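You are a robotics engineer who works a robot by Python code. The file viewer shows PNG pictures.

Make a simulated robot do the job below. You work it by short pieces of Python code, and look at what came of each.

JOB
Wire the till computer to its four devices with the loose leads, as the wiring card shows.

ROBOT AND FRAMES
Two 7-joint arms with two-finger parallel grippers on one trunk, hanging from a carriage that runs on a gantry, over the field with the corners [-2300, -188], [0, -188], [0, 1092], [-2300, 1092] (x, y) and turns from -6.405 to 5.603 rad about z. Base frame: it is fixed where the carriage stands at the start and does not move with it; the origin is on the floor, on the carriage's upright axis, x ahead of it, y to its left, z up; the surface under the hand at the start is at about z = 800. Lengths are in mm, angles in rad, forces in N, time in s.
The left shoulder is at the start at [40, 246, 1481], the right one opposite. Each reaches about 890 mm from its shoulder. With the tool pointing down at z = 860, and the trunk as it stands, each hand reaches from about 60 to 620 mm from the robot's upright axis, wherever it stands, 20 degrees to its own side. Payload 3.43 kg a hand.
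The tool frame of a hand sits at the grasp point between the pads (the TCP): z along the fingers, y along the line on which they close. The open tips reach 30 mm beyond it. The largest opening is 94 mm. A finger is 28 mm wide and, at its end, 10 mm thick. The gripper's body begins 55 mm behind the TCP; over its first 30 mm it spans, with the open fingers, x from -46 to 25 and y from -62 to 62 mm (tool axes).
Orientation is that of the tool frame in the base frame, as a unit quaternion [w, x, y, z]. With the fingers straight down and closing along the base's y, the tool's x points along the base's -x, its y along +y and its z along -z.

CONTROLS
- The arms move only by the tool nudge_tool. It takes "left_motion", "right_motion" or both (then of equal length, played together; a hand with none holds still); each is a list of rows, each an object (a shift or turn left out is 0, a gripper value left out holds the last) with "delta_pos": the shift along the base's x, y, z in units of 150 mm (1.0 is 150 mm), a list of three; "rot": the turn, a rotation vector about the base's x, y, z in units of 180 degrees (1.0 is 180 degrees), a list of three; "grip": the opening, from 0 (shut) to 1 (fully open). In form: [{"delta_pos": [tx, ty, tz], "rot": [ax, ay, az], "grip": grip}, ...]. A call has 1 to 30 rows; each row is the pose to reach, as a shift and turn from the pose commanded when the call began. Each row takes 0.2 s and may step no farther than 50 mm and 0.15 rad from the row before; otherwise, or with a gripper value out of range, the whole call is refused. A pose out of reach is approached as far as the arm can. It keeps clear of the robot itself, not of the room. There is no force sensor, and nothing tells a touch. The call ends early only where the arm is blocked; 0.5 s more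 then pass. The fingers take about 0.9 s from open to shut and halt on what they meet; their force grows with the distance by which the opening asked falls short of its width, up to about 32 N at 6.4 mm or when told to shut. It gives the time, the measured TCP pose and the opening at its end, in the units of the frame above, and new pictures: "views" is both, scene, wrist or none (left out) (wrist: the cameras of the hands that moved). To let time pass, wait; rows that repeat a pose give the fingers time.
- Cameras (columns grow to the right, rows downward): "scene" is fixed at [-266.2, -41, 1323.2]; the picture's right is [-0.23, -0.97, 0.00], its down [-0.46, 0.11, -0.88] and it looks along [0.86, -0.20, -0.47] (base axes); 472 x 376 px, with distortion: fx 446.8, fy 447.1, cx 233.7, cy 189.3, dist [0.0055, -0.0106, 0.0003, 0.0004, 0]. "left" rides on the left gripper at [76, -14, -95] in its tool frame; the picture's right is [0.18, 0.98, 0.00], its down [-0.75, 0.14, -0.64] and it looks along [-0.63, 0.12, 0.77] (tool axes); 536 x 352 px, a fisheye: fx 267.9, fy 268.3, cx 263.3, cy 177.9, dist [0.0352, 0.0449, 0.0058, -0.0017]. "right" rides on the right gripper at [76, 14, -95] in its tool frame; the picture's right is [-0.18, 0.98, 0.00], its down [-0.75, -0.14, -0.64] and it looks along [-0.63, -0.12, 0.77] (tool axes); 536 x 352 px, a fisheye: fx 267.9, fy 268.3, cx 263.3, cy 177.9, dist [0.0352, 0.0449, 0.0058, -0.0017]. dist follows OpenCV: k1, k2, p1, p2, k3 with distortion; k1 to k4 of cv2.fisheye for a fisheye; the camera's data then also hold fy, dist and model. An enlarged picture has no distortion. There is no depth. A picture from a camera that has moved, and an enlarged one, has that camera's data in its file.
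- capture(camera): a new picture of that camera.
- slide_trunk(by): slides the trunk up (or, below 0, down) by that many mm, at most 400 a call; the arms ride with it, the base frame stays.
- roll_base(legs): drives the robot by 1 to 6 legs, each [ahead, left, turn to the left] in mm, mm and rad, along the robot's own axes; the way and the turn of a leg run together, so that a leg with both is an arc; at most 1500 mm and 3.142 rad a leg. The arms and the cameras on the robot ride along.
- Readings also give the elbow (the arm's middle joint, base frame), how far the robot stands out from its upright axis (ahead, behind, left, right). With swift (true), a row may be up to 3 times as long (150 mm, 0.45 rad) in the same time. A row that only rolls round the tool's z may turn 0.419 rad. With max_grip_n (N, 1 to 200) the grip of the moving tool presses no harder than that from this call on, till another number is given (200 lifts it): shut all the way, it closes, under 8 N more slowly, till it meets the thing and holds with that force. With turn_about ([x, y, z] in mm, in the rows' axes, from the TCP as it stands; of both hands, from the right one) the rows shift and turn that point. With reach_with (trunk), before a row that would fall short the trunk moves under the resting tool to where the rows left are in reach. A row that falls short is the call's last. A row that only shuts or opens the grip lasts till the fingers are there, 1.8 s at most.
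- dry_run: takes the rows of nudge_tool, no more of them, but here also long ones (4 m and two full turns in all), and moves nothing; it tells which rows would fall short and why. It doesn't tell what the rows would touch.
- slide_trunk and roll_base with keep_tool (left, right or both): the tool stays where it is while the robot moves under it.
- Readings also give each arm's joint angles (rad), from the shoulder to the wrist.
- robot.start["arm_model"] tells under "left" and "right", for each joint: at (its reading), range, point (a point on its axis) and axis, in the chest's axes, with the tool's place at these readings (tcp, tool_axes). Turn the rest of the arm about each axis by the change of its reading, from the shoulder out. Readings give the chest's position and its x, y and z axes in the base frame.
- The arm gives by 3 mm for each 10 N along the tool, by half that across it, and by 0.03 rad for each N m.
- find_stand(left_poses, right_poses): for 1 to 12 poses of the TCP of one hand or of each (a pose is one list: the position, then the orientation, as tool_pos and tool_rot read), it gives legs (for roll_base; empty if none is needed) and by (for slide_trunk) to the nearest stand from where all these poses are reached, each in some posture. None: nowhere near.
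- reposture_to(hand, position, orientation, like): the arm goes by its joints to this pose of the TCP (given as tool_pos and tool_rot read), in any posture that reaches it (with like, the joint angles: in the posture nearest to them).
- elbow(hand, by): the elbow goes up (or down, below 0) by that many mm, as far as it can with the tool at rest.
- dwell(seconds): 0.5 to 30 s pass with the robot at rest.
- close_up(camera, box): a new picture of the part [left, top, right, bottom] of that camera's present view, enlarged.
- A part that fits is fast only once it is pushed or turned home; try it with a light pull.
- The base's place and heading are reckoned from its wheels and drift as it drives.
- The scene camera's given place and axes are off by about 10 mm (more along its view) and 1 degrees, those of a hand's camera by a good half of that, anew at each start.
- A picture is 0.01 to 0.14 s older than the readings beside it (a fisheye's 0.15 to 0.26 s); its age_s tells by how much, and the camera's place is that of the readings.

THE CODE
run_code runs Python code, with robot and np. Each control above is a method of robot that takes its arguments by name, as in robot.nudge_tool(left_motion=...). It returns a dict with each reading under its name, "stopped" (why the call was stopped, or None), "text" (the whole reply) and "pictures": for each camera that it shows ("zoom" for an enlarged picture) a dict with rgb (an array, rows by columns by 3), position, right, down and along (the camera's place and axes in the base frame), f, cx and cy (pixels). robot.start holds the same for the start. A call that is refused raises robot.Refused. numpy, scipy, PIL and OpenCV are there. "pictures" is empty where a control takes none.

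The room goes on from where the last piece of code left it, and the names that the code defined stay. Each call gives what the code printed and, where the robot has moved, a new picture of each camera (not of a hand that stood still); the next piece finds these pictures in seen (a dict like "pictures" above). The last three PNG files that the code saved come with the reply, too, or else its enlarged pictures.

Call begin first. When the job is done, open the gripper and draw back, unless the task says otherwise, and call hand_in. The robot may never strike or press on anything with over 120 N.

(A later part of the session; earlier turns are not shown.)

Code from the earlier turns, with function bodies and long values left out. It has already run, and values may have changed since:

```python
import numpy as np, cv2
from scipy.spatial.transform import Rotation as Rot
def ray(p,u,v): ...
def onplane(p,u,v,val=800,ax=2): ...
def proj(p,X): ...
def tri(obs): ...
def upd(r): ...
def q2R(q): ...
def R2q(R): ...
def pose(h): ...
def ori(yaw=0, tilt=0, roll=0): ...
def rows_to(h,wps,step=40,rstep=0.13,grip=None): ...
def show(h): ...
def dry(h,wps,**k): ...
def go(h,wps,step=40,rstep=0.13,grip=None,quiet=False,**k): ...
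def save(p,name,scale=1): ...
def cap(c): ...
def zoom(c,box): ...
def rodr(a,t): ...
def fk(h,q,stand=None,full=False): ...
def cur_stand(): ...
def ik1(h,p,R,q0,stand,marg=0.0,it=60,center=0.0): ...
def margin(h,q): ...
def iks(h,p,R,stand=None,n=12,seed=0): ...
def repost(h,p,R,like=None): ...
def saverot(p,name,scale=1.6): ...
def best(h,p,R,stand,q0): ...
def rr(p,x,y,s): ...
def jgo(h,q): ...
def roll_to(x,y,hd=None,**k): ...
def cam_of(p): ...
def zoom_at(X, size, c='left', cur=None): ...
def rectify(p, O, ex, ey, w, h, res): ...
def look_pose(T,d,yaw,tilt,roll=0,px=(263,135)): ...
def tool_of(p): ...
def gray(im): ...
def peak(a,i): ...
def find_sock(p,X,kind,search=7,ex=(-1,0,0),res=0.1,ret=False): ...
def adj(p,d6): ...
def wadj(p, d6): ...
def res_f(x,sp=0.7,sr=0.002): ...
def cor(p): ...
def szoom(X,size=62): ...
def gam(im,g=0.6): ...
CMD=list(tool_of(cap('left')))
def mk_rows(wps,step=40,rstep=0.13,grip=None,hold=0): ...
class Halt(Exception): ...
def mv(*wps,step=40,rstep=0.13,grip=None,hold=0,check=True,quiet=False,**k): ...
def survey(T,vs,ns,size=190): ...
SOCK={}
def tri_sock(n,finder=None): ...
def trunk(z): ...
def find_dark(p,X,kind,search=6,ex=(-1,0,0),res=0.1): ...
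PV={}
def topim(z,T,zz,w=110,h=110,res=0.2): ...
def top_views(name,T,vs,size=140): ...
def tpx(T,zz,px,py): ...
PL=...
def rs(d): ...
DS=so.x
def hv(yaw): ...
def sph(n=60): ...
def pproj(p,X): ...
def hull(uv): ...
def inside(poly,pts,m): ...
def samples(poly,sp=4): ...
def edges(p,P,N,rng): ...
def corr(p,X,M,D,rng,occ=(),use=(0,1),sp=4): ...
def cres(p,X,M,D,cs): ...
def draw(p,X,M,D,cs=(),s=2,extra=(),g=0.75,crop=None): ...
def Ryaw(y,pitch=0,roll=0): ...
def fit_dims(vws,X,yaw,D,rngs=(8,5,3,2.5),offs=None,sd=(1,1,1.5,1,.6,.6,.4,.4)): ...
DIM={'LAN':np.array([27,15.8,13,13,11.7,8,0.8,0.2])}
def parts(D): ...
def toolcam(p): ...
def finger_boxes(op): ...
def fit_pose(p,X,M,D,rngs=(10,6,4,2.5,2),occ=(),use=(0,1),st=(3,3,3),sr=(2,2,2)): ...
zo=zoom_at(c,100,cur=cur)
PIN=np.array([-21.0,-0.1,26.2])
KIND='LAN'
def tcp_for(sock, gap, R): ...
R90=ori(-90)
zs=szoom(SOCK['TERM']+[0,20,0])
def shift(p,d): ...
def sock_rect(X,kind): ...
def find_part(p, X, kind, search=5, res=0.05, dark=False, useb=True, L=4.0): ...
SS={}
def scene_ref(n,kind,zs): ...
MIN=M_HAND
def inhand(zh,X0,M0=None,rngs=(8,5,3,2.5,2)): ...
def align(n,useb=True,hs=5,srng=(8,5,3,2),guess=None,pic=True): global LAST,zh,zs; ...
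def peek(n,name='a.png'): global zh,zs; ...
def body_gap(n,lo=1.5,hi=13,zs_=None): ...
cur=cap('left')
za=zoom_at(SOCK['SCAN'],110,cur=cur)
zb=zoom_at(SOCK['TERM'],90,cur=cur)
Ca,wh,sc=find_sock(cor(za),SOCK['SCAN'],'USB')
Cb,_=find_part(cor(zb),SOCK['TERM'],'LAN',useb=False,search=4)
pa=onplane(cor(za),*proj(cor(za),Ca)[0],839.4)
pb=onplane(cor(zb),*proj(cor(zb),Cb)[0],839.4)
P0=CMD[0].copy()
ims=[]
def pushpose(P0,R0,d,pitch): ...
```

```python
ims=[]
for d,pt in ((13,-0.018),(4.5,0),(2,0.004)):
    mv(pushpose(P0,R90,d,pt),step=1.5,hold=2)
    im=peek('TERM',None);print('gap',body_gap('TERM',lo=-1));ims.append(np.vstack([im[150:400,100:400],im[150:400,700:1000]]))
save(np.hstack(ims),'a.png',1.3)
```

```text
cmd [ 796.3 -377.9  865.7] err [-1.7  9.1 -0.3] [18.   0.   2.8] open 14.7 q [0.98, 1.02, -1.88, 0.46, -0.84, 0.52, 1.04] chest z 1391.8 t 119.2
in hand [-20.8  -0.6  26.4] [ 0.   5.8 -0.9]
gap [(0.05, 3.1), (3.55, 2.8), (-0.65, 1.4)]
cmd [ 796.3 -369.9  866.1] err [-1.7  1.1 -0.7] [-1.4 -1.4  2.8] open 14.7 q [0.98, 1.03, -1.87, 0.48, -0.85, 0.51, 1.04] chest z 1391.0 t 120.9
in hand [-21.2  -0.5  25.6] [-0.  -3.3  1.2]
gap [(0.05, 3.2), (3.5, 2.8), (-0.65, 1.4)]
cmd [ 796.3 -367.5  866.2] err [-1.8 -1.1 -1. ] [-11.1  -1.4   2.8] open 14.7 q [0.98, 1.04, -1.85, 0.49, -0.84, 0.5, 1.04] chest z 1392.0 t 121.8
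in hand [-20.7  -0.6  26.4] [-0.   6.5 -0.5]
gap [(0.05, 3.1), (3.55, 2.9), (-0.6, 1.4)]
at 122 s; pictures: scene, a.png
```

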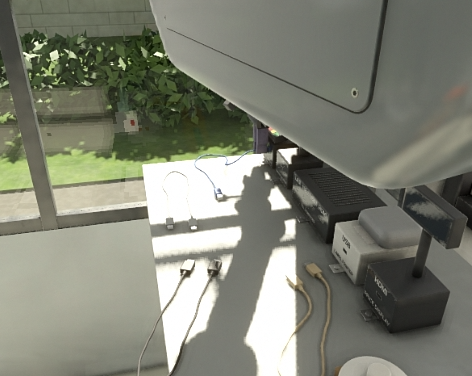

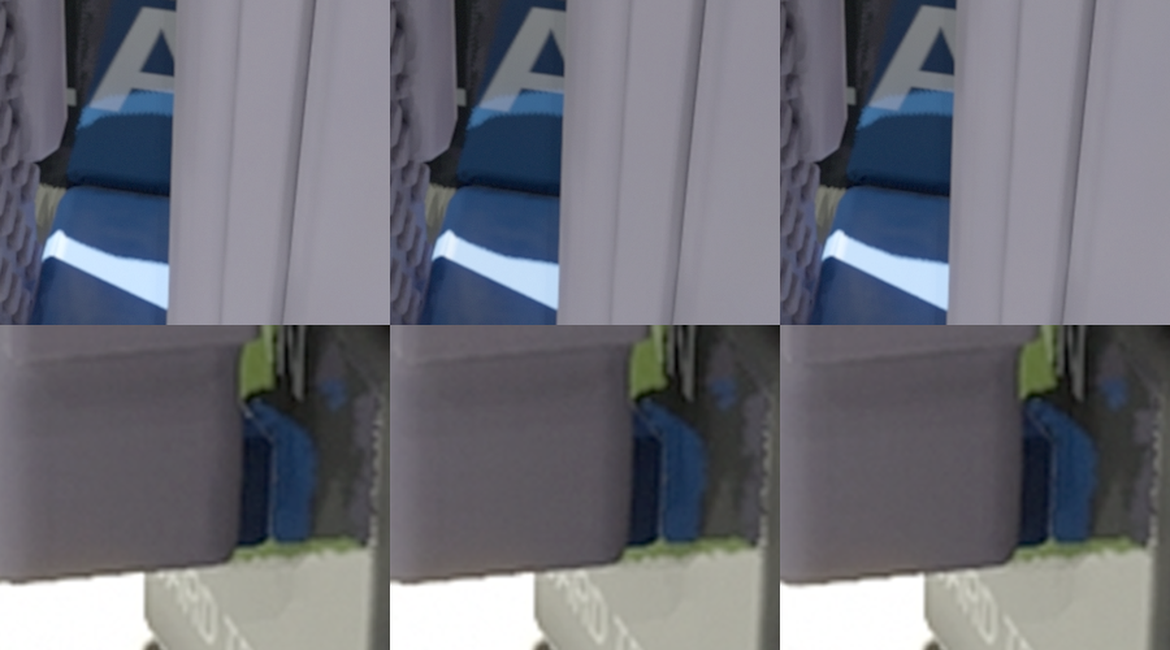

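```python
mv(pushpose(P0,R90,4.3,0),step=1.5)
mv((None,None),grip=34/94,hold=2)
mv((CMD[0]+[0,4,15],None),(CMD[0]+[0,25,55],None),step=12)
cur=cap('left');z1=zoom_at(SOCK['TERM']+[0,20,0],110,cur=cur)
Tb=[642,-222,810]
mv(look_pose(Tb,230,-130,-5,px=(263,75)),hold=2)
cur=cap('left');z=zoom_at(Tb,140,cur=cur)
save(gam(np.hstack([z1['rgb'][::-1,::-1],topim(z,Tb,813,107.2,107.2)]),0.75),'a.png')
```

```text
cmd [ 796.3 -369.7  866.1] err [-1.7  1.  -0.8] [-5.7  2.8  2.8] open 14.7 q [0.98, 1.03, -1.86, 0.48, -0.84, 0.51, 1.04] chest z 1392.1 t 122.4
cmd [ 796.3 -369.7  866.1] err [-1.4  1.5 -0.9] [-5.7  2.8  2.8] open 34.0 q [0.98, 1.03, -1.86, 0.48, -0.84, 0.52, 1.04] chest z 1392.1 t 123.8
cmd [ 796.3 -344.7  921.1] err [-2.5  0.3  0.2] [-5.7 -0.   2.8] open 34.0 q [1.09, 1.29, -1.76, 0.83, -0.96, 0.32, 1.01] chest z 1392.0 t 125.5
cmd [ 633.9 -232.3  931.8] err [-1.   2.2  0.1] [-2.1  2.5 -0.8] open 34.0 q [1.01, 1.77, -1.82, 1.82, -0.82, -0.14, 0.65] chest z 1392.4 t 127.8
at 128 s; pictures: scene, left, a.png
```

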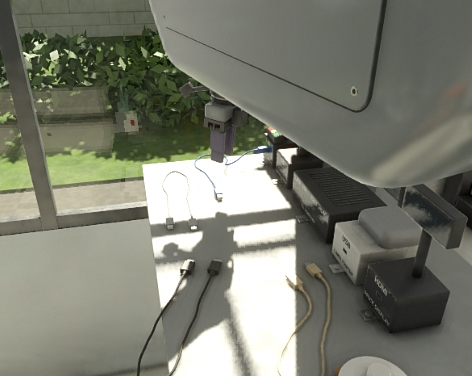

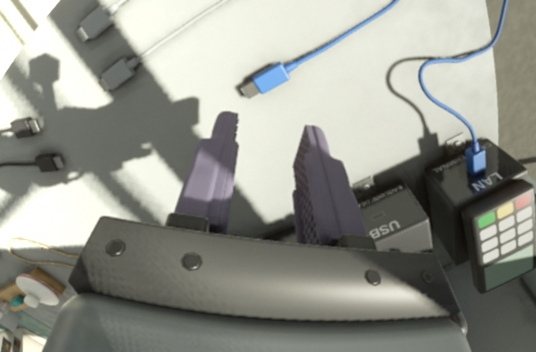

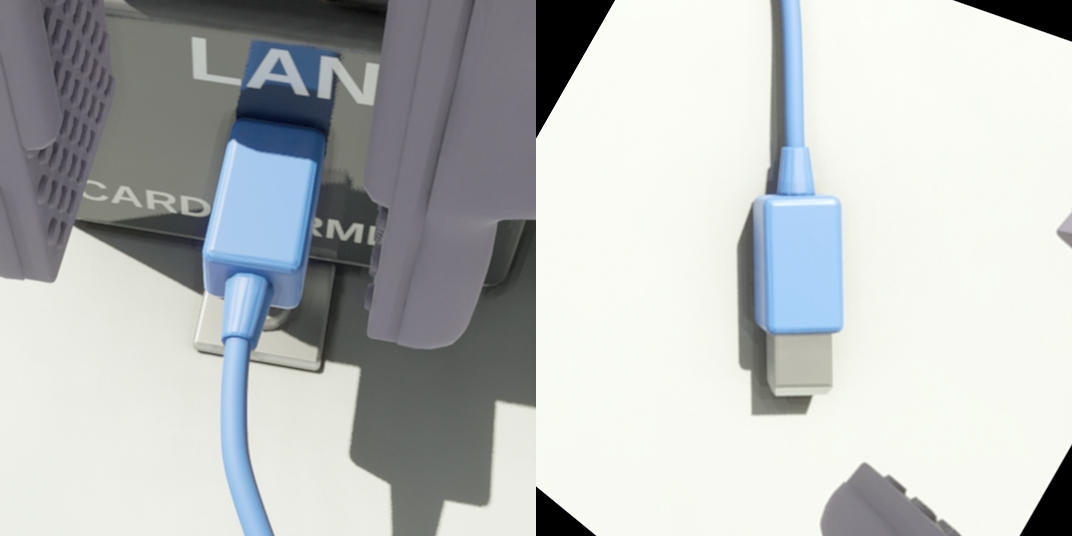

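```python
def hover(c,yaw,tilt=0,z=860,op=40,via=()):
    g=np.array(c,float)-5.5*hv(yaw)
    mv(*via,([g[0],g[1],z+35],ori(yaw,tilt)),grip=op/94,quiet=True)
    mv(([g[0],g[1],z],None),hold=2)
    return locate(c,yaw)
def locate(c,yaw,rngs=(22,14,8,5,3,2.5),pic='a.png'):
    global zl
    D=DIM[KIND];cur=cap('left');zl=zoom_at([c[0],c[1],805],100,cur=cur)
    X=np.array([c[0],c[1],800+D[2]/2])+D[0]/2*hv(yaw)
    F,M,cs,x,mad=fit_pose(cor(zl),X,Ryaw(yaw),D,rngs=rngs,st=(8,8,.7),sr=(.5,.5,8))
    pyaw=yaw+x[5];tp,TR=tool_of(zl)
    print('front',F,'yaw',round(pyaw,2),'x',x,'mad',round(mad,2),'tp-CMD',tp-CMD[0],'n',[len(a[1]) for a in cs])
    if pic: save(draw(cor(zl),F,M,D,cs,s=1.2)[::-1,::-1].copy(),pic)
    return F-np.r_[(tp-CMD[0])[:2],0],pyaw
def descend(F,pyaw,back=19,tilt=0,ztip=801.5):
    R=ori(pyaw,tilt);D=DIM[KIND]
    zt=ztip+30*np.cos(np.radians(tilt))+14*np.sin(np.radians(abs(tilt)))
    dz=zt-(800+D[2]/2)
    g=F-(back+dz*np.tan(np.radians(tilt)))*hv(pyaw)
    mv(([g[0],g[1],zt+17],R),([g[0],g[1],zt],None),step=8,hold=2)
    global zo,PIN,MIN
    cur=cap('left');zo=zoom_at(F-8*hv(pyaw),100,cur=cur)
    MIN=R.as_matrix().T@Ryaw(pyaw);X0=R.inv().apply(np.r_[F[:2],800+D[2]/2]-CMD[0])
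    Xo,Mo,cs,x,mad=fit_pose(toolcam(zo),X0,MIN,D,rngs=(18,10,6,4,2.5,2),st=(3,3,1.5),sr=(.3,.3,3))
    print('open: in tool',Xo,'expected',X0,x[3:],round(mad,2));PIN=Xo
    zs=szoom(F-8*hv(pyaw))
    save(np.hstack([draw(toolcam(zo),Xo,Mo,D,cs,s=1)[::-1,::-1],cv2.resize(gam(zs['rgb'],0.8),(673,536))]),'b.png')
trunk(1425)
F,pyaw=hover([642.7,-221.1,810],-179.5)
descend(F,pyaw)
```

```text
trunk None [-1.0, -185.2, 1422.3] [-2.5  2.3 -0.5]
cmd [ 648.2 -221.1  860. ] err [-0.3  1.   0.9] [-4.   6.   1.3] open 40.1 q [0.84, 1.53, -1.99, 1.51, -0.42, 0.03, -0.21] chest z 1422.4 t 131.4
front [ 631.2 -221.5  808.5] yaw -178.84 x [-2.   0.3  1.9 -0.1 -0.2  0.7] mad 0.17 tp-CMD [-2.3  0.4  0.4] n [166, 54]
cmd [ 652.5 -221.5  831.5] err [-1.7  2.  -0.6] [-4.   4.  -2.3] open 40.1 q [0.78, 1.44, -2.0, 1.4, -0.35, 0.07, -0.18] chest z 1422.3 t 132.8
open: in tool [-21.    0.4  24.8] expected [-19.   -0.   24.8] [-0.9 -0.4 -0.1] 0.25
at 133 s; pictures: scene, right, left, a.png, b.png
```

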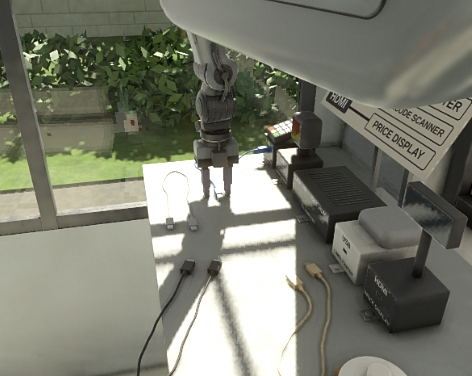

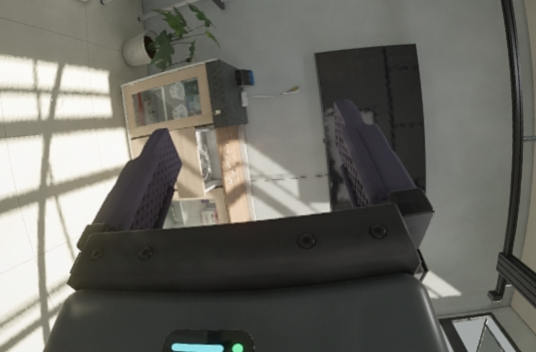

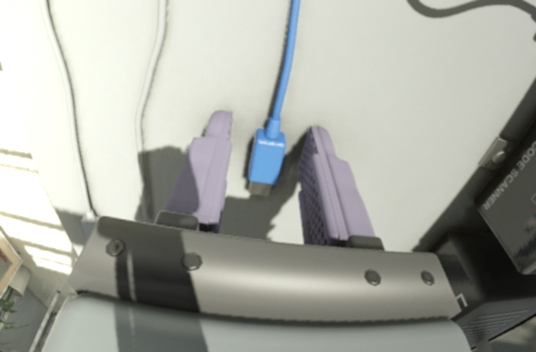

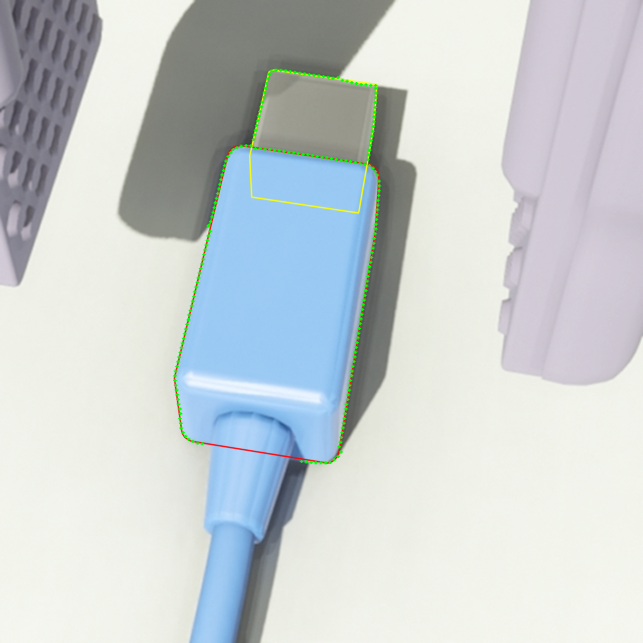

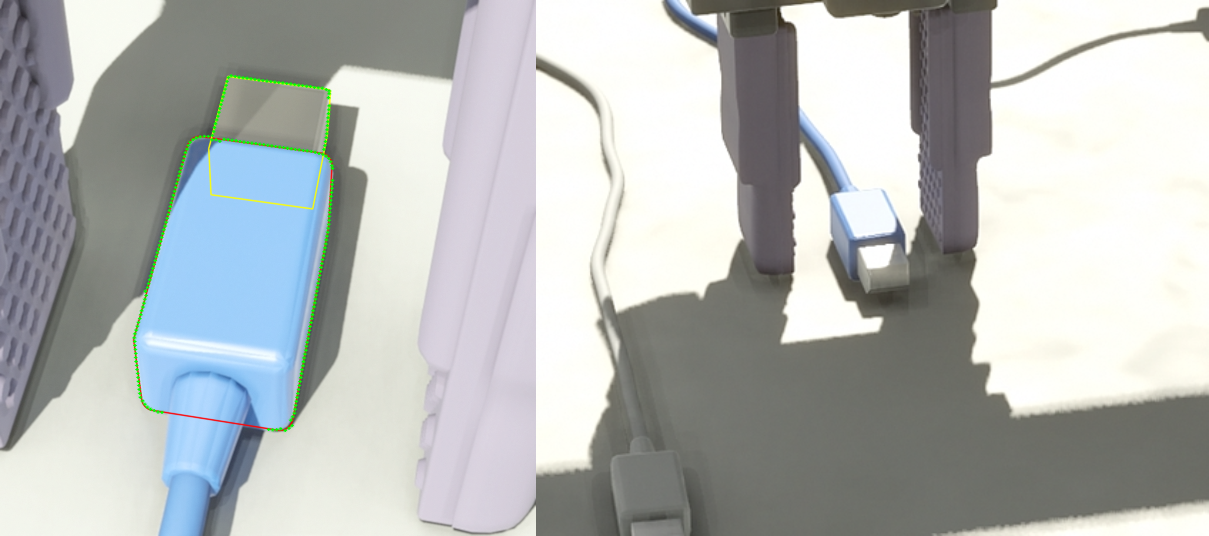

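```python
def grab():
    global PIN
    mv((None,None),grip=0,quiet=True);mv((None,None),hold=1)
    mv((CMD[0]+[0,0,18],None),step=8,hold=1,quiet=True)
    cur=cap('left');tp,TR=tool_of(cur);zh=zoom_at(tp+TR.apply(PIN+[-6,0,-6]),90,cur=cur)
    Xh,Mh,cs,x,mad=inhand(zh,np.r_[PIN[0],-0.3,PIN[2]],MIN);print('in hand',Xh,x[3:],round(mad,2));PIN=Xh
    save(draw(toolcam(zh),Xh,Mh,DIM[KIND],cs,s=1)[::-1,::-1].copy(),'b.png')
grab()
mv((CMD[0]+[0,0,40],None),([600,-270,895],ori(-135)),([568,-315,885],R90),(tcp_for('LAN',14,R90)+[1.5,-1,0],R90),step=25,rstep=0.1,hold=2)
align('LAN',hs=7,srng=(14,8,5,3,2))
```

```text
cmd [ 652.5 -221.5  831.5] err [-1.6  1.9 -0.4] [-4.   4.  -2.3] open 14.8 q [0.78, 1.44, -2.0, 1.4, -0.35, 0.07, -0.18] chest z 1422.3 t 134.1
in hand [-21.   -0.5  24.8] [ 0.  -0.1  0. ] 0.14
cmd [ 569.5 -343.3  864.2] err [-0.7  1.4  0.5] [-4.2 -1.4 -2.8] open 14.8 q [0.98, 1.36, -1.92, 1.62, -0.64, -0.16, 1.55] chest z 1424.5 t 139.5
scene ref LAN [-2.1  0.   0.8] [13.7  9.8] 13.5
in hand [-20.9  -0.6  24.8] [-0.  -0.4 -0.6] | frame shift [-0.4  0.1  0.1] h 9.73 axis [-0.013, -1.0, 0.01]
tip-socket hand [-1.33, 13.87, 2.15] scene [-1.32, 13.87, 0.74]
at 140 s; pictures: scene, left, b.png, a.png
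```

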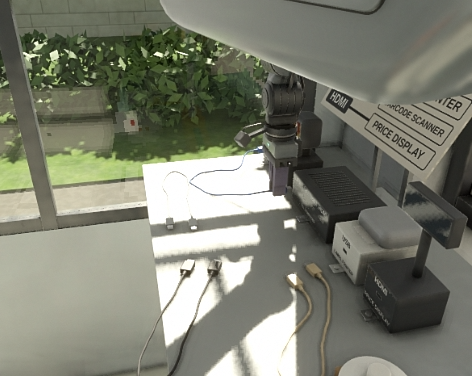

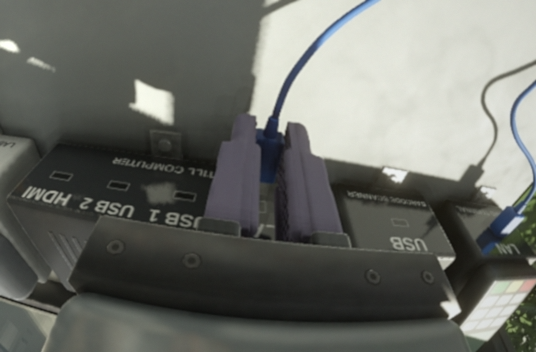

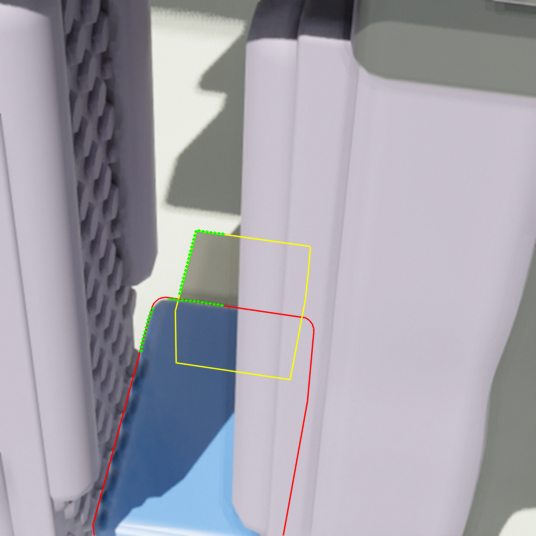

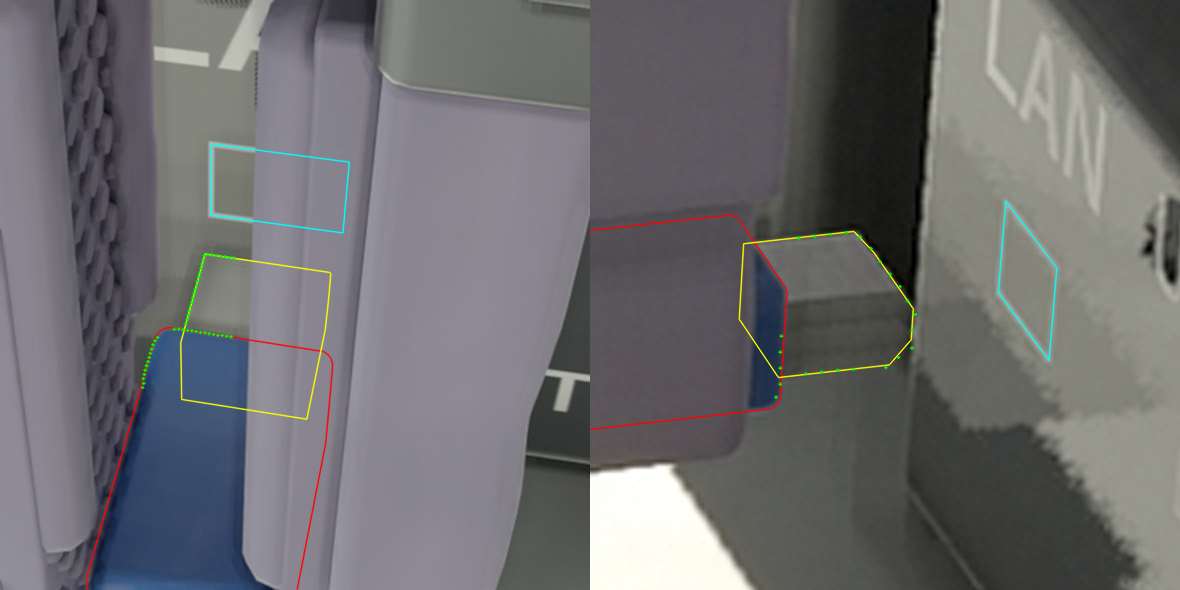

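```python
mv((CMD[0]+[1.2,-9,-1.2],None),step=4,hold=2)
align('LAN',hs=4,useb=False,srng=(6,4,3,2))
ps=shift(adj(zs,DS),SS['LAN']);u,v=pproj(ps,np.array([SOCK['LAN']+[0,10,0]]))[0]
save(cv2.getRectSubPix(cv2.resize(zs['rgb'],None,fx=5,fy=5,interpolation=cv2.INTER_CUBIC),(600,400),(float(u*5),float(v*5))),'b.png')
```

```text
cmd [ 570.7 -352.3  863. ] err [-2.1  1.1  0.5] [-4.2 -1.4 -2.8] open 14.8 q [0.98, 1.34, -1.91, 1.6, -0.65, -0.15, 1.55] chest z 1424.5 t 140.6
in hand [-20.9  -0.6  24.8] [ 0.  -0.2 -0.2] | frame shift [1.1 0.9 0. ] h 9.8 axis [-0.005, -1.0, 0.006]
tip-socket hand [0.06, 4.51, -0.43] scene [0.08, 4.51, -0.64]
at 141 s; pictures: scene, left, a.png, b.png
```

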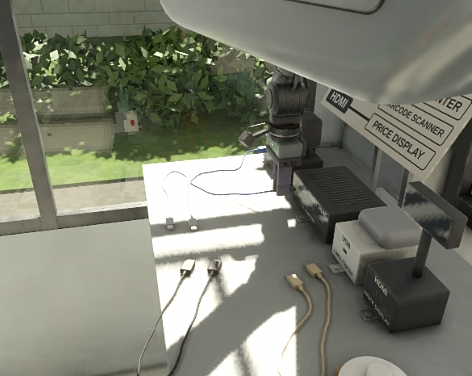

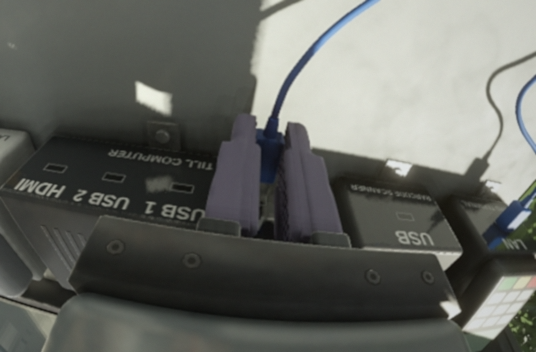

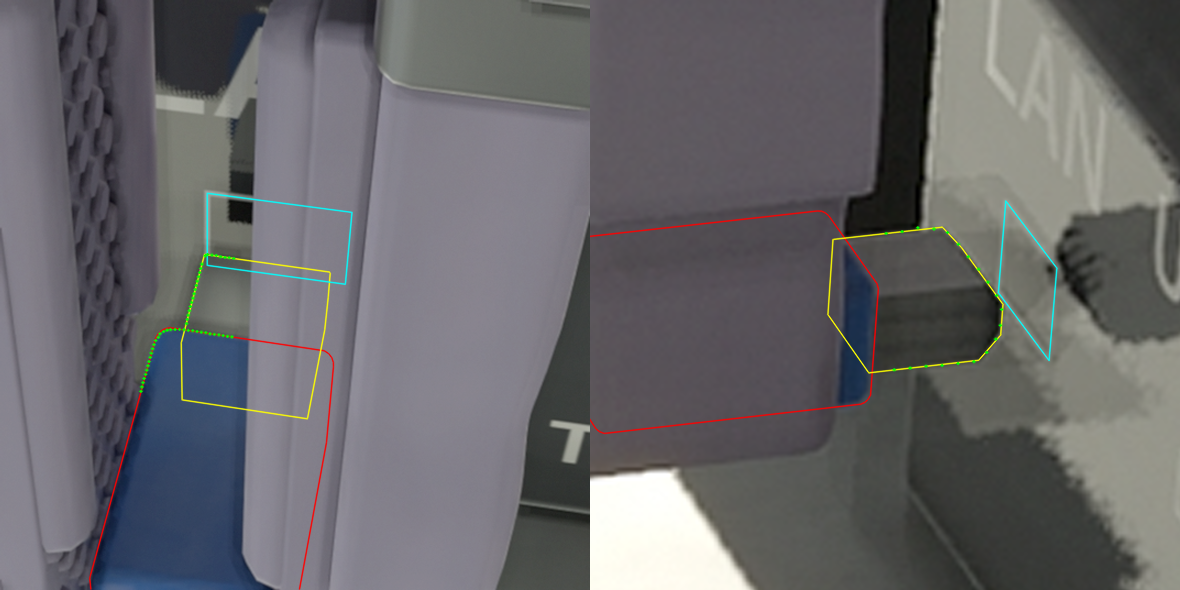

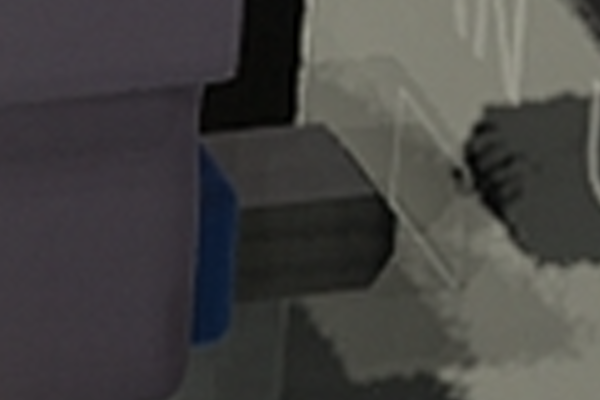

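```python
def set_home(e):
    global P0,R0
    P0=CMD[0]+[-e[0],-(e[1]+DIM[KIND][3]),-e[2]];R0=CMD[1]
def push(n,steps,lo=-1,step=1.5):
    ims=[]
    for d,pt in steps:
        mv(pushpose(P0,R0,d,pt),step=step,hold=2)
        im=peek(n,None);print('d',d,'gap',body_gap(n,lo=lo));ims.append(np.vstack([im[130:400,100:400],im[150:400,700:1000]]))
    save(np.hstack(ims),'a.png',1.3 if len(ims)>1 else 1.6)
set_home(LAST)
push('LAN',[(-8.8,0)])
```

```text
cmd [ 570.6 -360.8  863.6] err [-2.4  2.1  1. ] [-4.2 -1.4 -2.8] open 14.8 q [0.99, 1.33, -1.9, 1.59, -0.67, -0.15, 1.56] chest z 1424.5 t 142.3
in hand [-21.   -0.6  24.7] [ 0.  -1.8 -0.4]
d -8.8 gap [(0.35, 3.9), (-0.45, 1.6), (10.85, 1.5)]
at 142 s; pictures: scene, left, a.png
```

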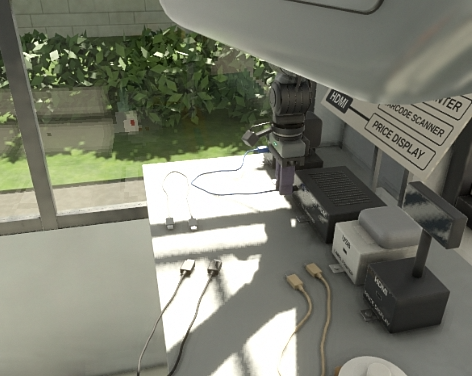

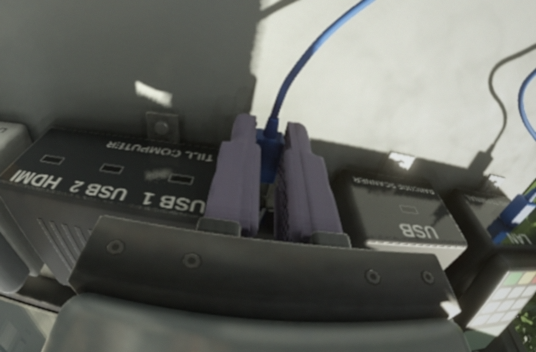

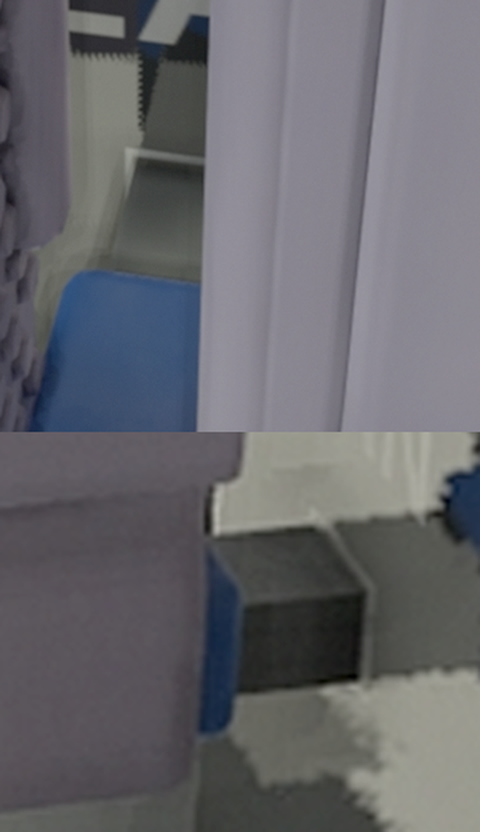

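```python
push('LAN',[(0,-0.009),(5,-0.016),(9,-0.017)],step=1.2)
```

```text
cmd [ 570.6 -369.4  863.4] err [-0.5  5.9 -0.5] [ 7.6  1.4 -2.8] open 14.8 q [0.99, 1.32, -1.89, 1.58, -0.68, -0.14, 1.56] chest z 1424.1 t 144.4
in hand [-20.8  -0.5  25.1] [0.  4.8 1. ]
d 0 gap [(8.4, 4.4), (0.35, 4.2), (5.7, 2.3)]
cmd [ 570.6 -374.3  863.2] err [-0.5  9.8  1.4] [ 8.9 -1.5 -5.6] open 14.8 q [0.99, 1.31, -1.89, 1.58, -0.68, -0.14, 1.56] chest z 1424.1 t 145.9
in hand [-20.9  -0.5  25. ] [0.  2.8 0.8]
d 5 gap [(7.1, 4.5), (0.35, 3.9), (4.35, 2.5)]
cmd [ 570.6 -378.2  863.2] err [-0.8 10.2  1.8] [14.2 -2.9 -5.6] open 14.8 q [0.99, 1.3, -1.89, 1.57, -0.69, -0.14, 1.56] chest z 1424.1 t 147.2
in hand [-20.9  -0.7  24.8] [ 0.  -0.1 -1.3]
d 9 gap [(2.6, 3.2), (0.15, 2.2), (-0.5, 1.2)]
at 147 s; pictures: scene, left, a.png
```

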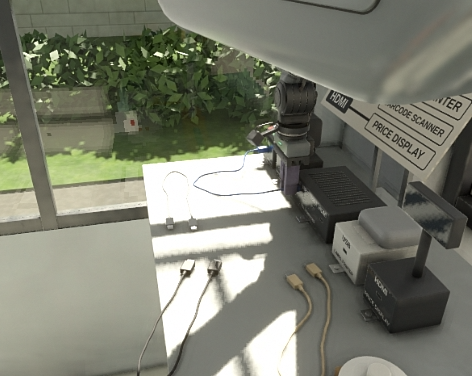

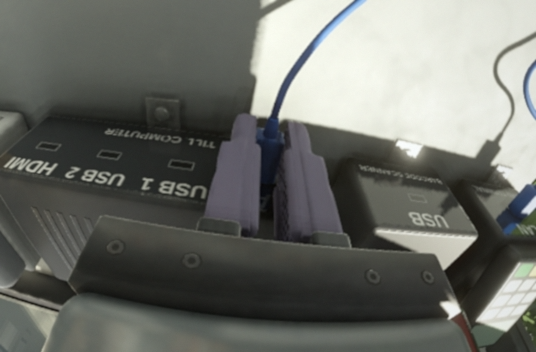

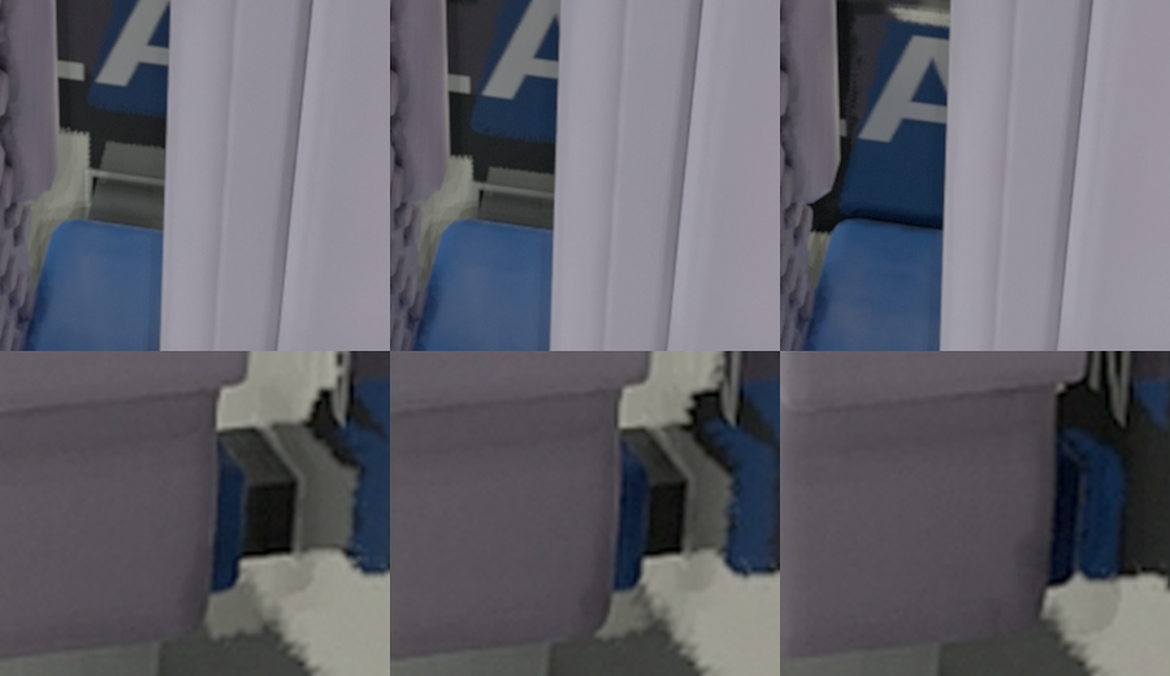

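```python
def finish(n,op=34,d0=0,pull=2.5):
    mv(pushpose(P0,R0,d0,0),step=2,quiet=True)
    mv(pushpose(P0,R0,d0-pull,0.004),step=1.5,hold=2)
    im=peek(n,None);print('pull gap',body_gap(n,lo=-1))
    mv(pushpose(P0,R0,d0,0),step=1.5)
    mv((None,None),grip=op/94,hold=2,quiet=True)
    mv((CMD[0]+[0,4,15],None),(CMD[0]+[0,25,55],None),step=12,hold=1)
    cur=cap('left');z1=zoom_at(SOCK[n]+[0,20,0],100,cur=cur);z2=szoom(SOCK[n]+[0,20,0])
    ps=shift(adj(z2,DS),SS[n]);u,v=pproj(ps,np.array([SOCK[n]+[0,14,0]]))[0]
    i2=cv2.getRectSubPix(cv2.resize(z2['rgb'],None,fx=3,fy=3,interpolation=cv2.INTER_CUBIC),(536,536),(float(u*3),float(v*3)))
    print('released gap',body_gap(n,lo=-1,zs_=z2))
    save(gam(np.hstack([z1['rgb'][::-1,::-1],i2]),0.7),'a.png')
finish('LAN')
```

```text
cmd [ 570.6 -367.2  863.7] err [-1.  -0.9  1.4] [-4.  -2.8 -4.2] open 14.7 q [0.99, 1.31, -1.88, 1.57, -0.69, -0.15, 1.56] chest z 1425.3 t 149.3
in hand [-20.9  -0.6  24.9] [ 0. -0. -1.]
pull gap [(2.55, 3.3), (0.15, 2.3), (-0.5, 1.1)]
cmd [ 570.6 -369.6  863.6] err [-0.9  1.6  1.5] [-1.4 -4.2 -4.2] open 14.7 q [0.99, 1.31, -1.88, 1.57, -0.69, -0.15, 1.56] chest z 1425.3 t 149.9
cmd [ 570.6 -344.6  918.6] err [-2.5  1.6  1.1] [-1.4 -4.2 -4.2] open 34.1 q [1.03, 1.48, -1.83, 1.76, -0.79, -0.18, 1.55] chest z 1425.3 t 152.8
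released gap [(-0.45, 2.4), (0.2, 2.0), (0.85, 0.6)]
at 153 s; pictures: scene, left, a.png
```

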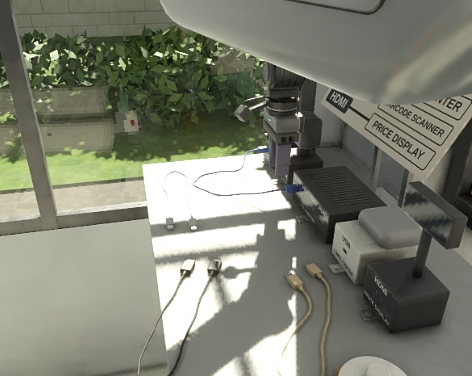

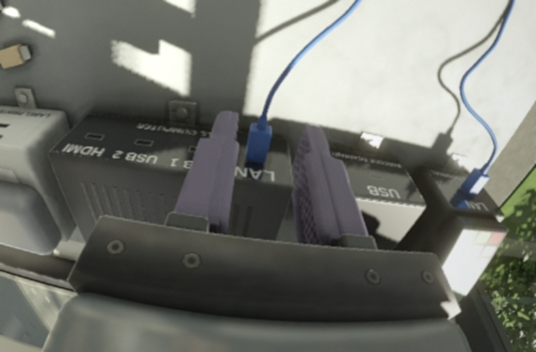

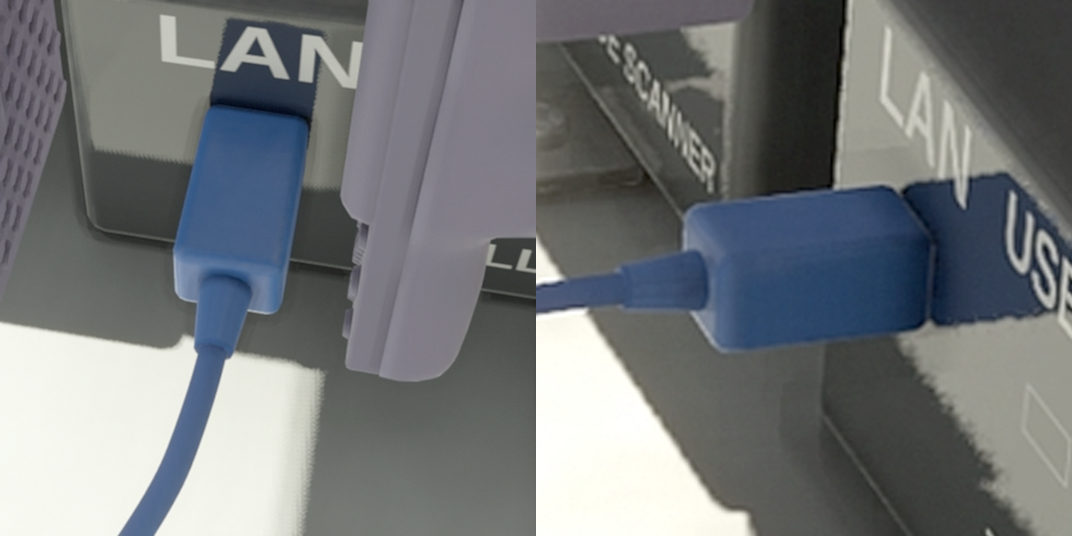

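```python
tg={'tA':([300,-293,831],10.6),'tAh':([300,-293,895],10.6),'tB':([321,-336,831],10.8),'kA':([379,-111,831],-25),'kB':([368,-158,831],-25),'kBh':([368,-158,895],-25),
'DISP':([204,-378,865],-90),'DISPh':([204,-330,915],-90),'PRN':([323,-378,865],-90),'HD':([431,-378,865],-90),'U1':([522,-378,865],-90),'gA':([546,-97,831],-180),'SCAN':([678,-372,865],-90)}
print(list(tg))
for x_,y,hd,z_ in [(0,-186,-77,1425),(0,-186,-77,1480),(0,-186,-55,1425),(0,-130,-55,1425),(0,-100,-55,1425),(0,-100,-45,1425),(0,-50,-60,1425),(0,-50,-70,1425),(0,-100,-65,1425),(-80,-100,-65,1425)]:
    st=[x_,y,z_,np.radians(hd)];o=[best('left',p,ori(yw),st,[0.5,1.2,-1.2,1.7,-0.7,-0.3,1.5+np.radians(yw+90)*0.7]) for n,(p,yw) in tg.items()]
    print(x_,y,hd,z_,np.round([a[1] for a in o],2).tolist(),np.round(o[0][0],2).tolist())
```

```text
['tA', 'tAh', 'tB', 'kA', 'kB', 'kBh', 'DISP', 'DISPh', 'PRN', 'HD', 'U1', 'gA', 'SCAN']
0 -186 -77 1425 [0.41, 0.27, 0.36, 0.5, 0.48, 0.27, 0.19, 0.11, 0.38, 0.51, 0.56, 0.8, 0.53] [-0.73, 0.0, 0.12, 2.02, -0.28, -1.28, 1.72]
0 -186 -77 1480 [0.48, 0.39, 0.44, 0.68, 0.66, 0.45, 0.48, 0.23, 0.53, 0.61, 0.63, 0.93, 0.58] [-0.67, 0.08, 0.04, 1.82, -0.22, -1.15, 1.75]
0 -186 -55 1425 [0.53, -0.09, 0.49, 0.54, 0.57, 0.36, 0.15, 0.13, 0.24, 0.3, 0.33, 0.8, 0.35] [-0.45, 0.13, -0.23, 1.88, -0.09, -1.41, 1.5]
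0 -130 -55 1425 [0.5, -0.11, 0.46, 0.59, 0.45, 0.28, 0.15, 0.14, 0.22, 0.27, 0.29, 0.67, 0.22] [-0.29, 0.1, -0.33, 1.77, 0.01, -1.46, 1.48]
0 -100 -55 1425 [0.48, 0.36, 0.43, 0.51, 0.35, 0.21, 0.14, 0.14, 0.21, 0.26, 0.28, 0.61, -0.03] [-0.21, 0.08, -0.36, 1.7, 0.04, -1.47, 1.48]
0 -100 -45 1425 [0.45, -0.1, 0.39, 0.35, 0.25, 0.17, 0.13, 0.13, 0.19, 0.24, 0.32, 0.48, -0.12] [-0.09, 0.05, -0.5, 1.58, -0.01, -1.48, 1.48]
0 -50 -60 1425 [0.44, 0.35, 0.4, 0.43, 0.29, 0.12, 0.15, 0.14, 0.21, 0.26, 0.29, 0.61, -0.08] [-0.14, 0.04, -0.33, 1.63, 0.08, -1.48, 1.49]
0 -50 -70 1425 [0.44, 0.36, 0.42, 0.54, 0.44, 0.12, 0.17, 0.15, 0.24, 0.29, 0.32, 0.83, 0.31] [-0.27, 0.04, -0.17, 1.74, 0.08, -1.46, 1.5]
0 -100 -65 1425 [0.47, 0.38, 0.44, 0.55, 0.54, 0.22, 0.16, 0.14, 0.24, 0.3, 0.33, 0.83, 0.35] [-0.34, 0.07, -0.2, 1.8, 0.03, -1.45, 1.5]
-80 -100 -65 1425 [0.41, -0.1, 0.42, 0.61, 0.58, 0.36, 0.22, 0.19, 0.29, 0.32, 0.33, 0.76, -0.1] [-0.26, 0.01, 0.09, 1.73, -0.29, -1.46, 1.51]
at 153 s; pictures: none, as the robot has not moved
```

```python
mv(([500,-300,930],None),grip=40/94)
trunk(1480)
rows,_,_=mk_rows([([380,-290,930],ori(-45)),([300,-293,895],ori(10.6)),([300,-293,831],None)])
print(robot.dry_run(left_motion=rows)['text'])
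KIND='USB'
vw=[cor(PV['gry'][0]),cor(PV['gry'][1]),cor(zs_all) if 0 else cor(PV['tan'][0])]
c=PL['gryB'];X=np.array([c[0],c[1],805])+13.5*hv(178)
x,ims=fit_dims(vw[:2],X,178,[27,16.6,10,9,12,4.5,1.2,1.5],rngs=(10,6,4,3,2.5),sd=(1,1,1.5,1,.4,.4,.3,.3))
c=PL['tanB'];X=np.array([c[0],c[1],805])+13.5*hv(10.8)
x2,ims2=fit_dims([cor(PV['tan'][0]),cor(PV['tan'][1])],X,10.8,[27,16.6,10,9,12,4.5,1.2,1.5],rngs=(10,6,4,3,2.5),sd=(1,1,1.5,1,.4,.4,.3,.3))
save(np.vstack([np.hstack(ims),np.hstack(ims2)]),'a.png')
```

```text
cmd [ 500. -300.  930.] err [0.  1.  0.2] [-5.7 -5.7 -2.8] open 39.8 q [0.97, 1.57, -1.85, 2.03, -0.74, -0.36, 1.65] chest z 1425.3 t 153.9
trunk None [-0.5, -185.1, 1478.6] [-0.6  1.9  1.2]
every row is in reach
yaw 177.16 D [27.4, 16.5, 9.67, 8.98, 11.83, 4.6, 0.79, 1.56] offs [[0.1, -0.4, -0.2], [1.4, -1.8, 0.5]] mad 0.16
yaw 12.09 D [27.72, 16.69, 9.43, 9.04, 11.95, 4.45, 1.33, 0.68] offs [[0.6, -0.2, 0.2], [0.6, 0.1, -0.1]] mad 0.1
at 155 s; pictures: scene, right, left, a.png
```

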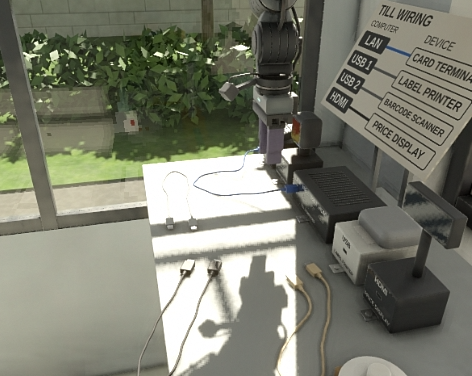

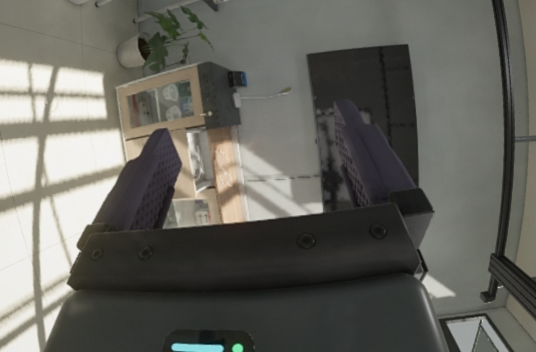

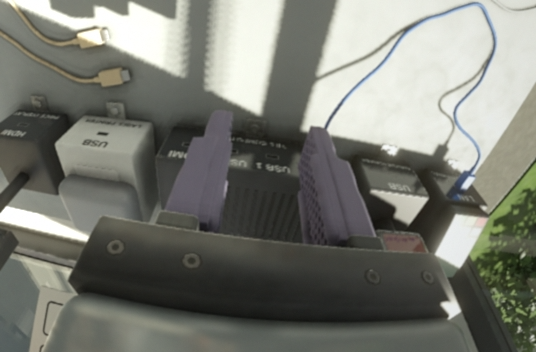

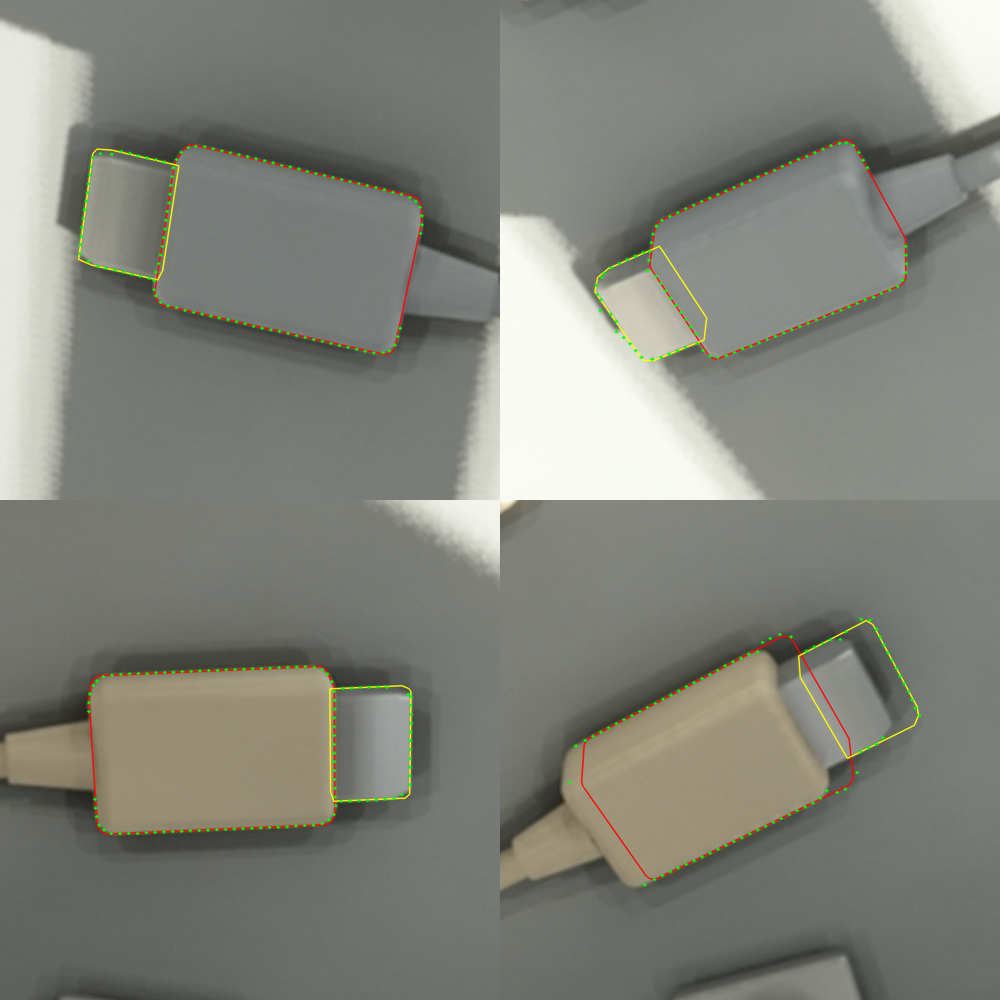

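```python
DIM['USB']=np.array([27.3,16.5,9.5,9.0,11.9,4.5,1.2,1.5])
F,pyaw=hover(PL['tanA'],11,via=[([380,-290,930],ori(-45))])
```

```text
cmd [ 299.7 -292.7  860. ] err [-0.4  2.7 -0.6] [ 2.6 -5.8 -5.8] open 39.8 q [-0.54, 0.63, -0.31, 1.9, -0.71, -1.05, 2.79] chest z 1479.3 t 159.9
front [ 316.9 -287.5  803.4] yaw 12.11 x [-1.2  1.8 -1.4 -4.   1.5  1.1] mad 0.18 tp-CMD [-2.6  1.2 -0.3] n [137, 40]
at 160 s; pictures: scene, left, a.png
```

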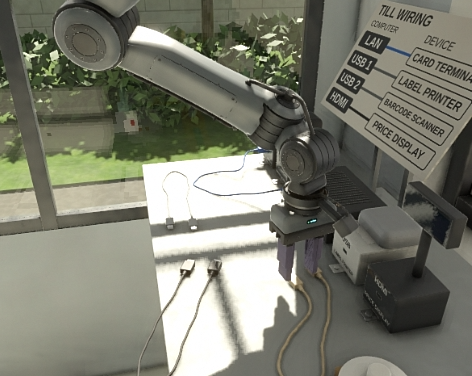

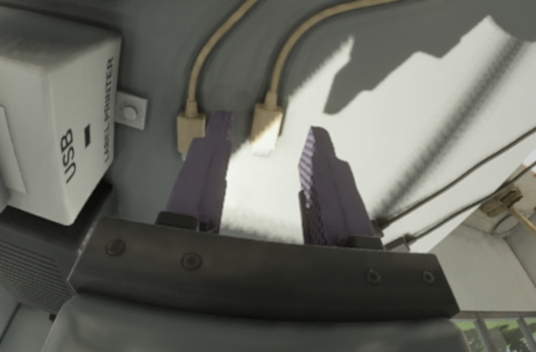

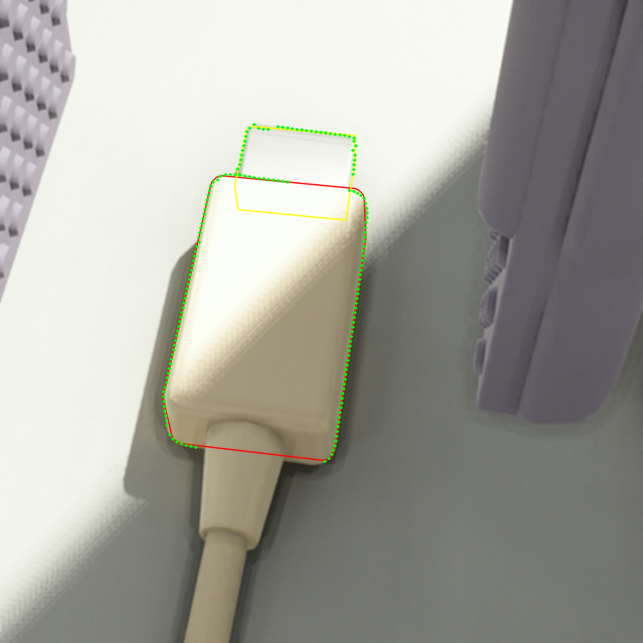

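```python
descend(F,11.8,back=19,ztip=801.3)
```

```text
cmd [ 300.9 -292.6  831.3] err [-0.3  1.3  1.1] [ 6.4 -3.4 -1.6] open 39.8 q [-0.55, 0.55, -0.29, 1.81, -0.56, -1.03, 2.59] chest z 1479.7 t 161.3
open: in tool [-19.3  -0.5  29.7] expected [-19.   -0.   26.5] [-4.9  0.3  0.4] 0.23
at 161 s; pictures: scene, left, b.png
```

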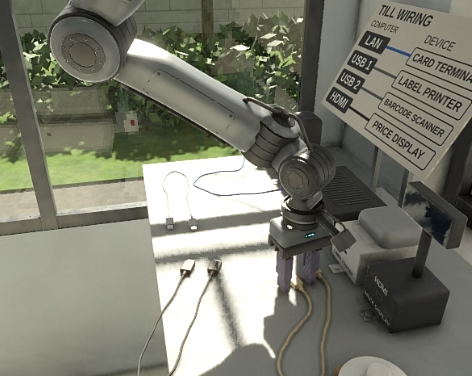

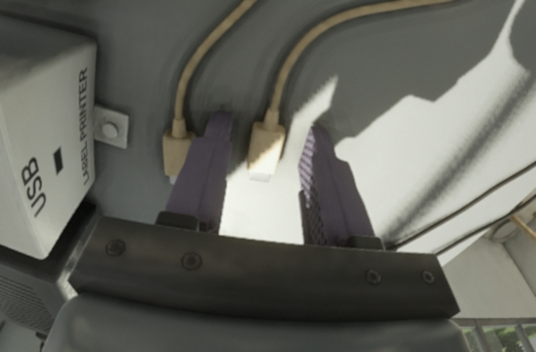

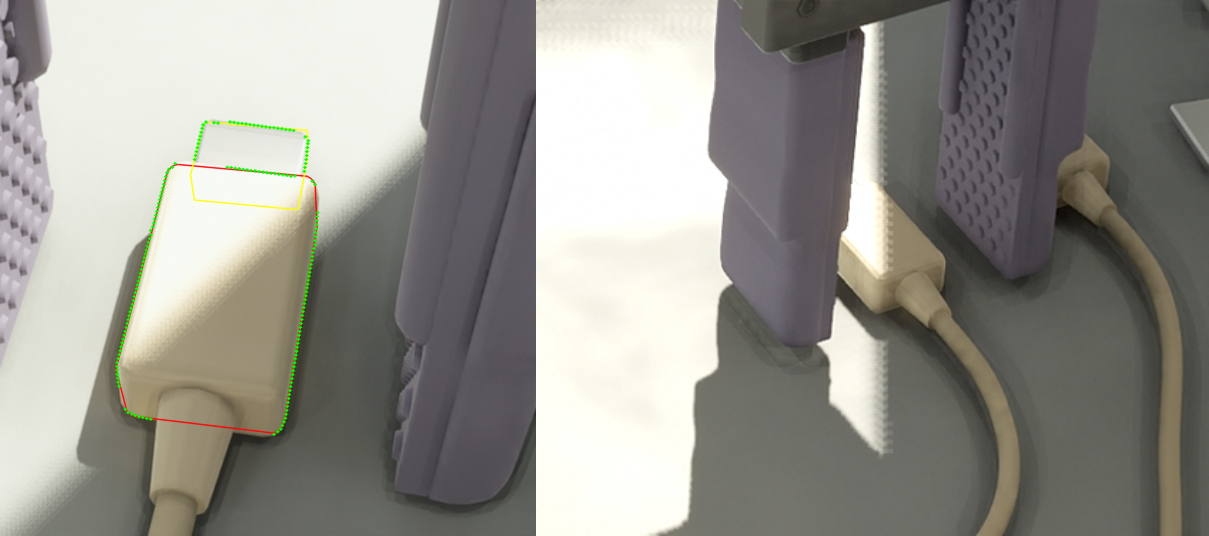

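```python
mv((CMD[0]+[0,0,-1.3],None),hold=1)
PIN=np.array([-18.6,-0.4,27.2])
grab()
zs=szoom(CMD[0]+[10,0,-25]);save(gam(zs['rgb'],0.8),'a.png',1.5)
```

```text
cmd [ 300.9 -292.6  830. ] err [-0.7  1.3  1.3] [ 6.4 -3.4 -1.6] open 39.8 q [-0.55, 0.55, -0.29, 1.8, -0.56, -1.03, 2.59] chest z 1479.7 t 161.9
cmd [ 300.9 -292.6  830. ] err [-0.8  1.3  1.3] [ 6.4 -3.4 -1.6] open 15.7 q [-0.55, 0.55, -0.29, 1.8, -0.56, -1.03, 2.59] chest z 1479.7 t 163.4
in hand [-19.2  -0.3  27. ] [ 0.   0.5 -0.3] 0.04
at 165 s; pictures: scene, left, b.png, a.png
```

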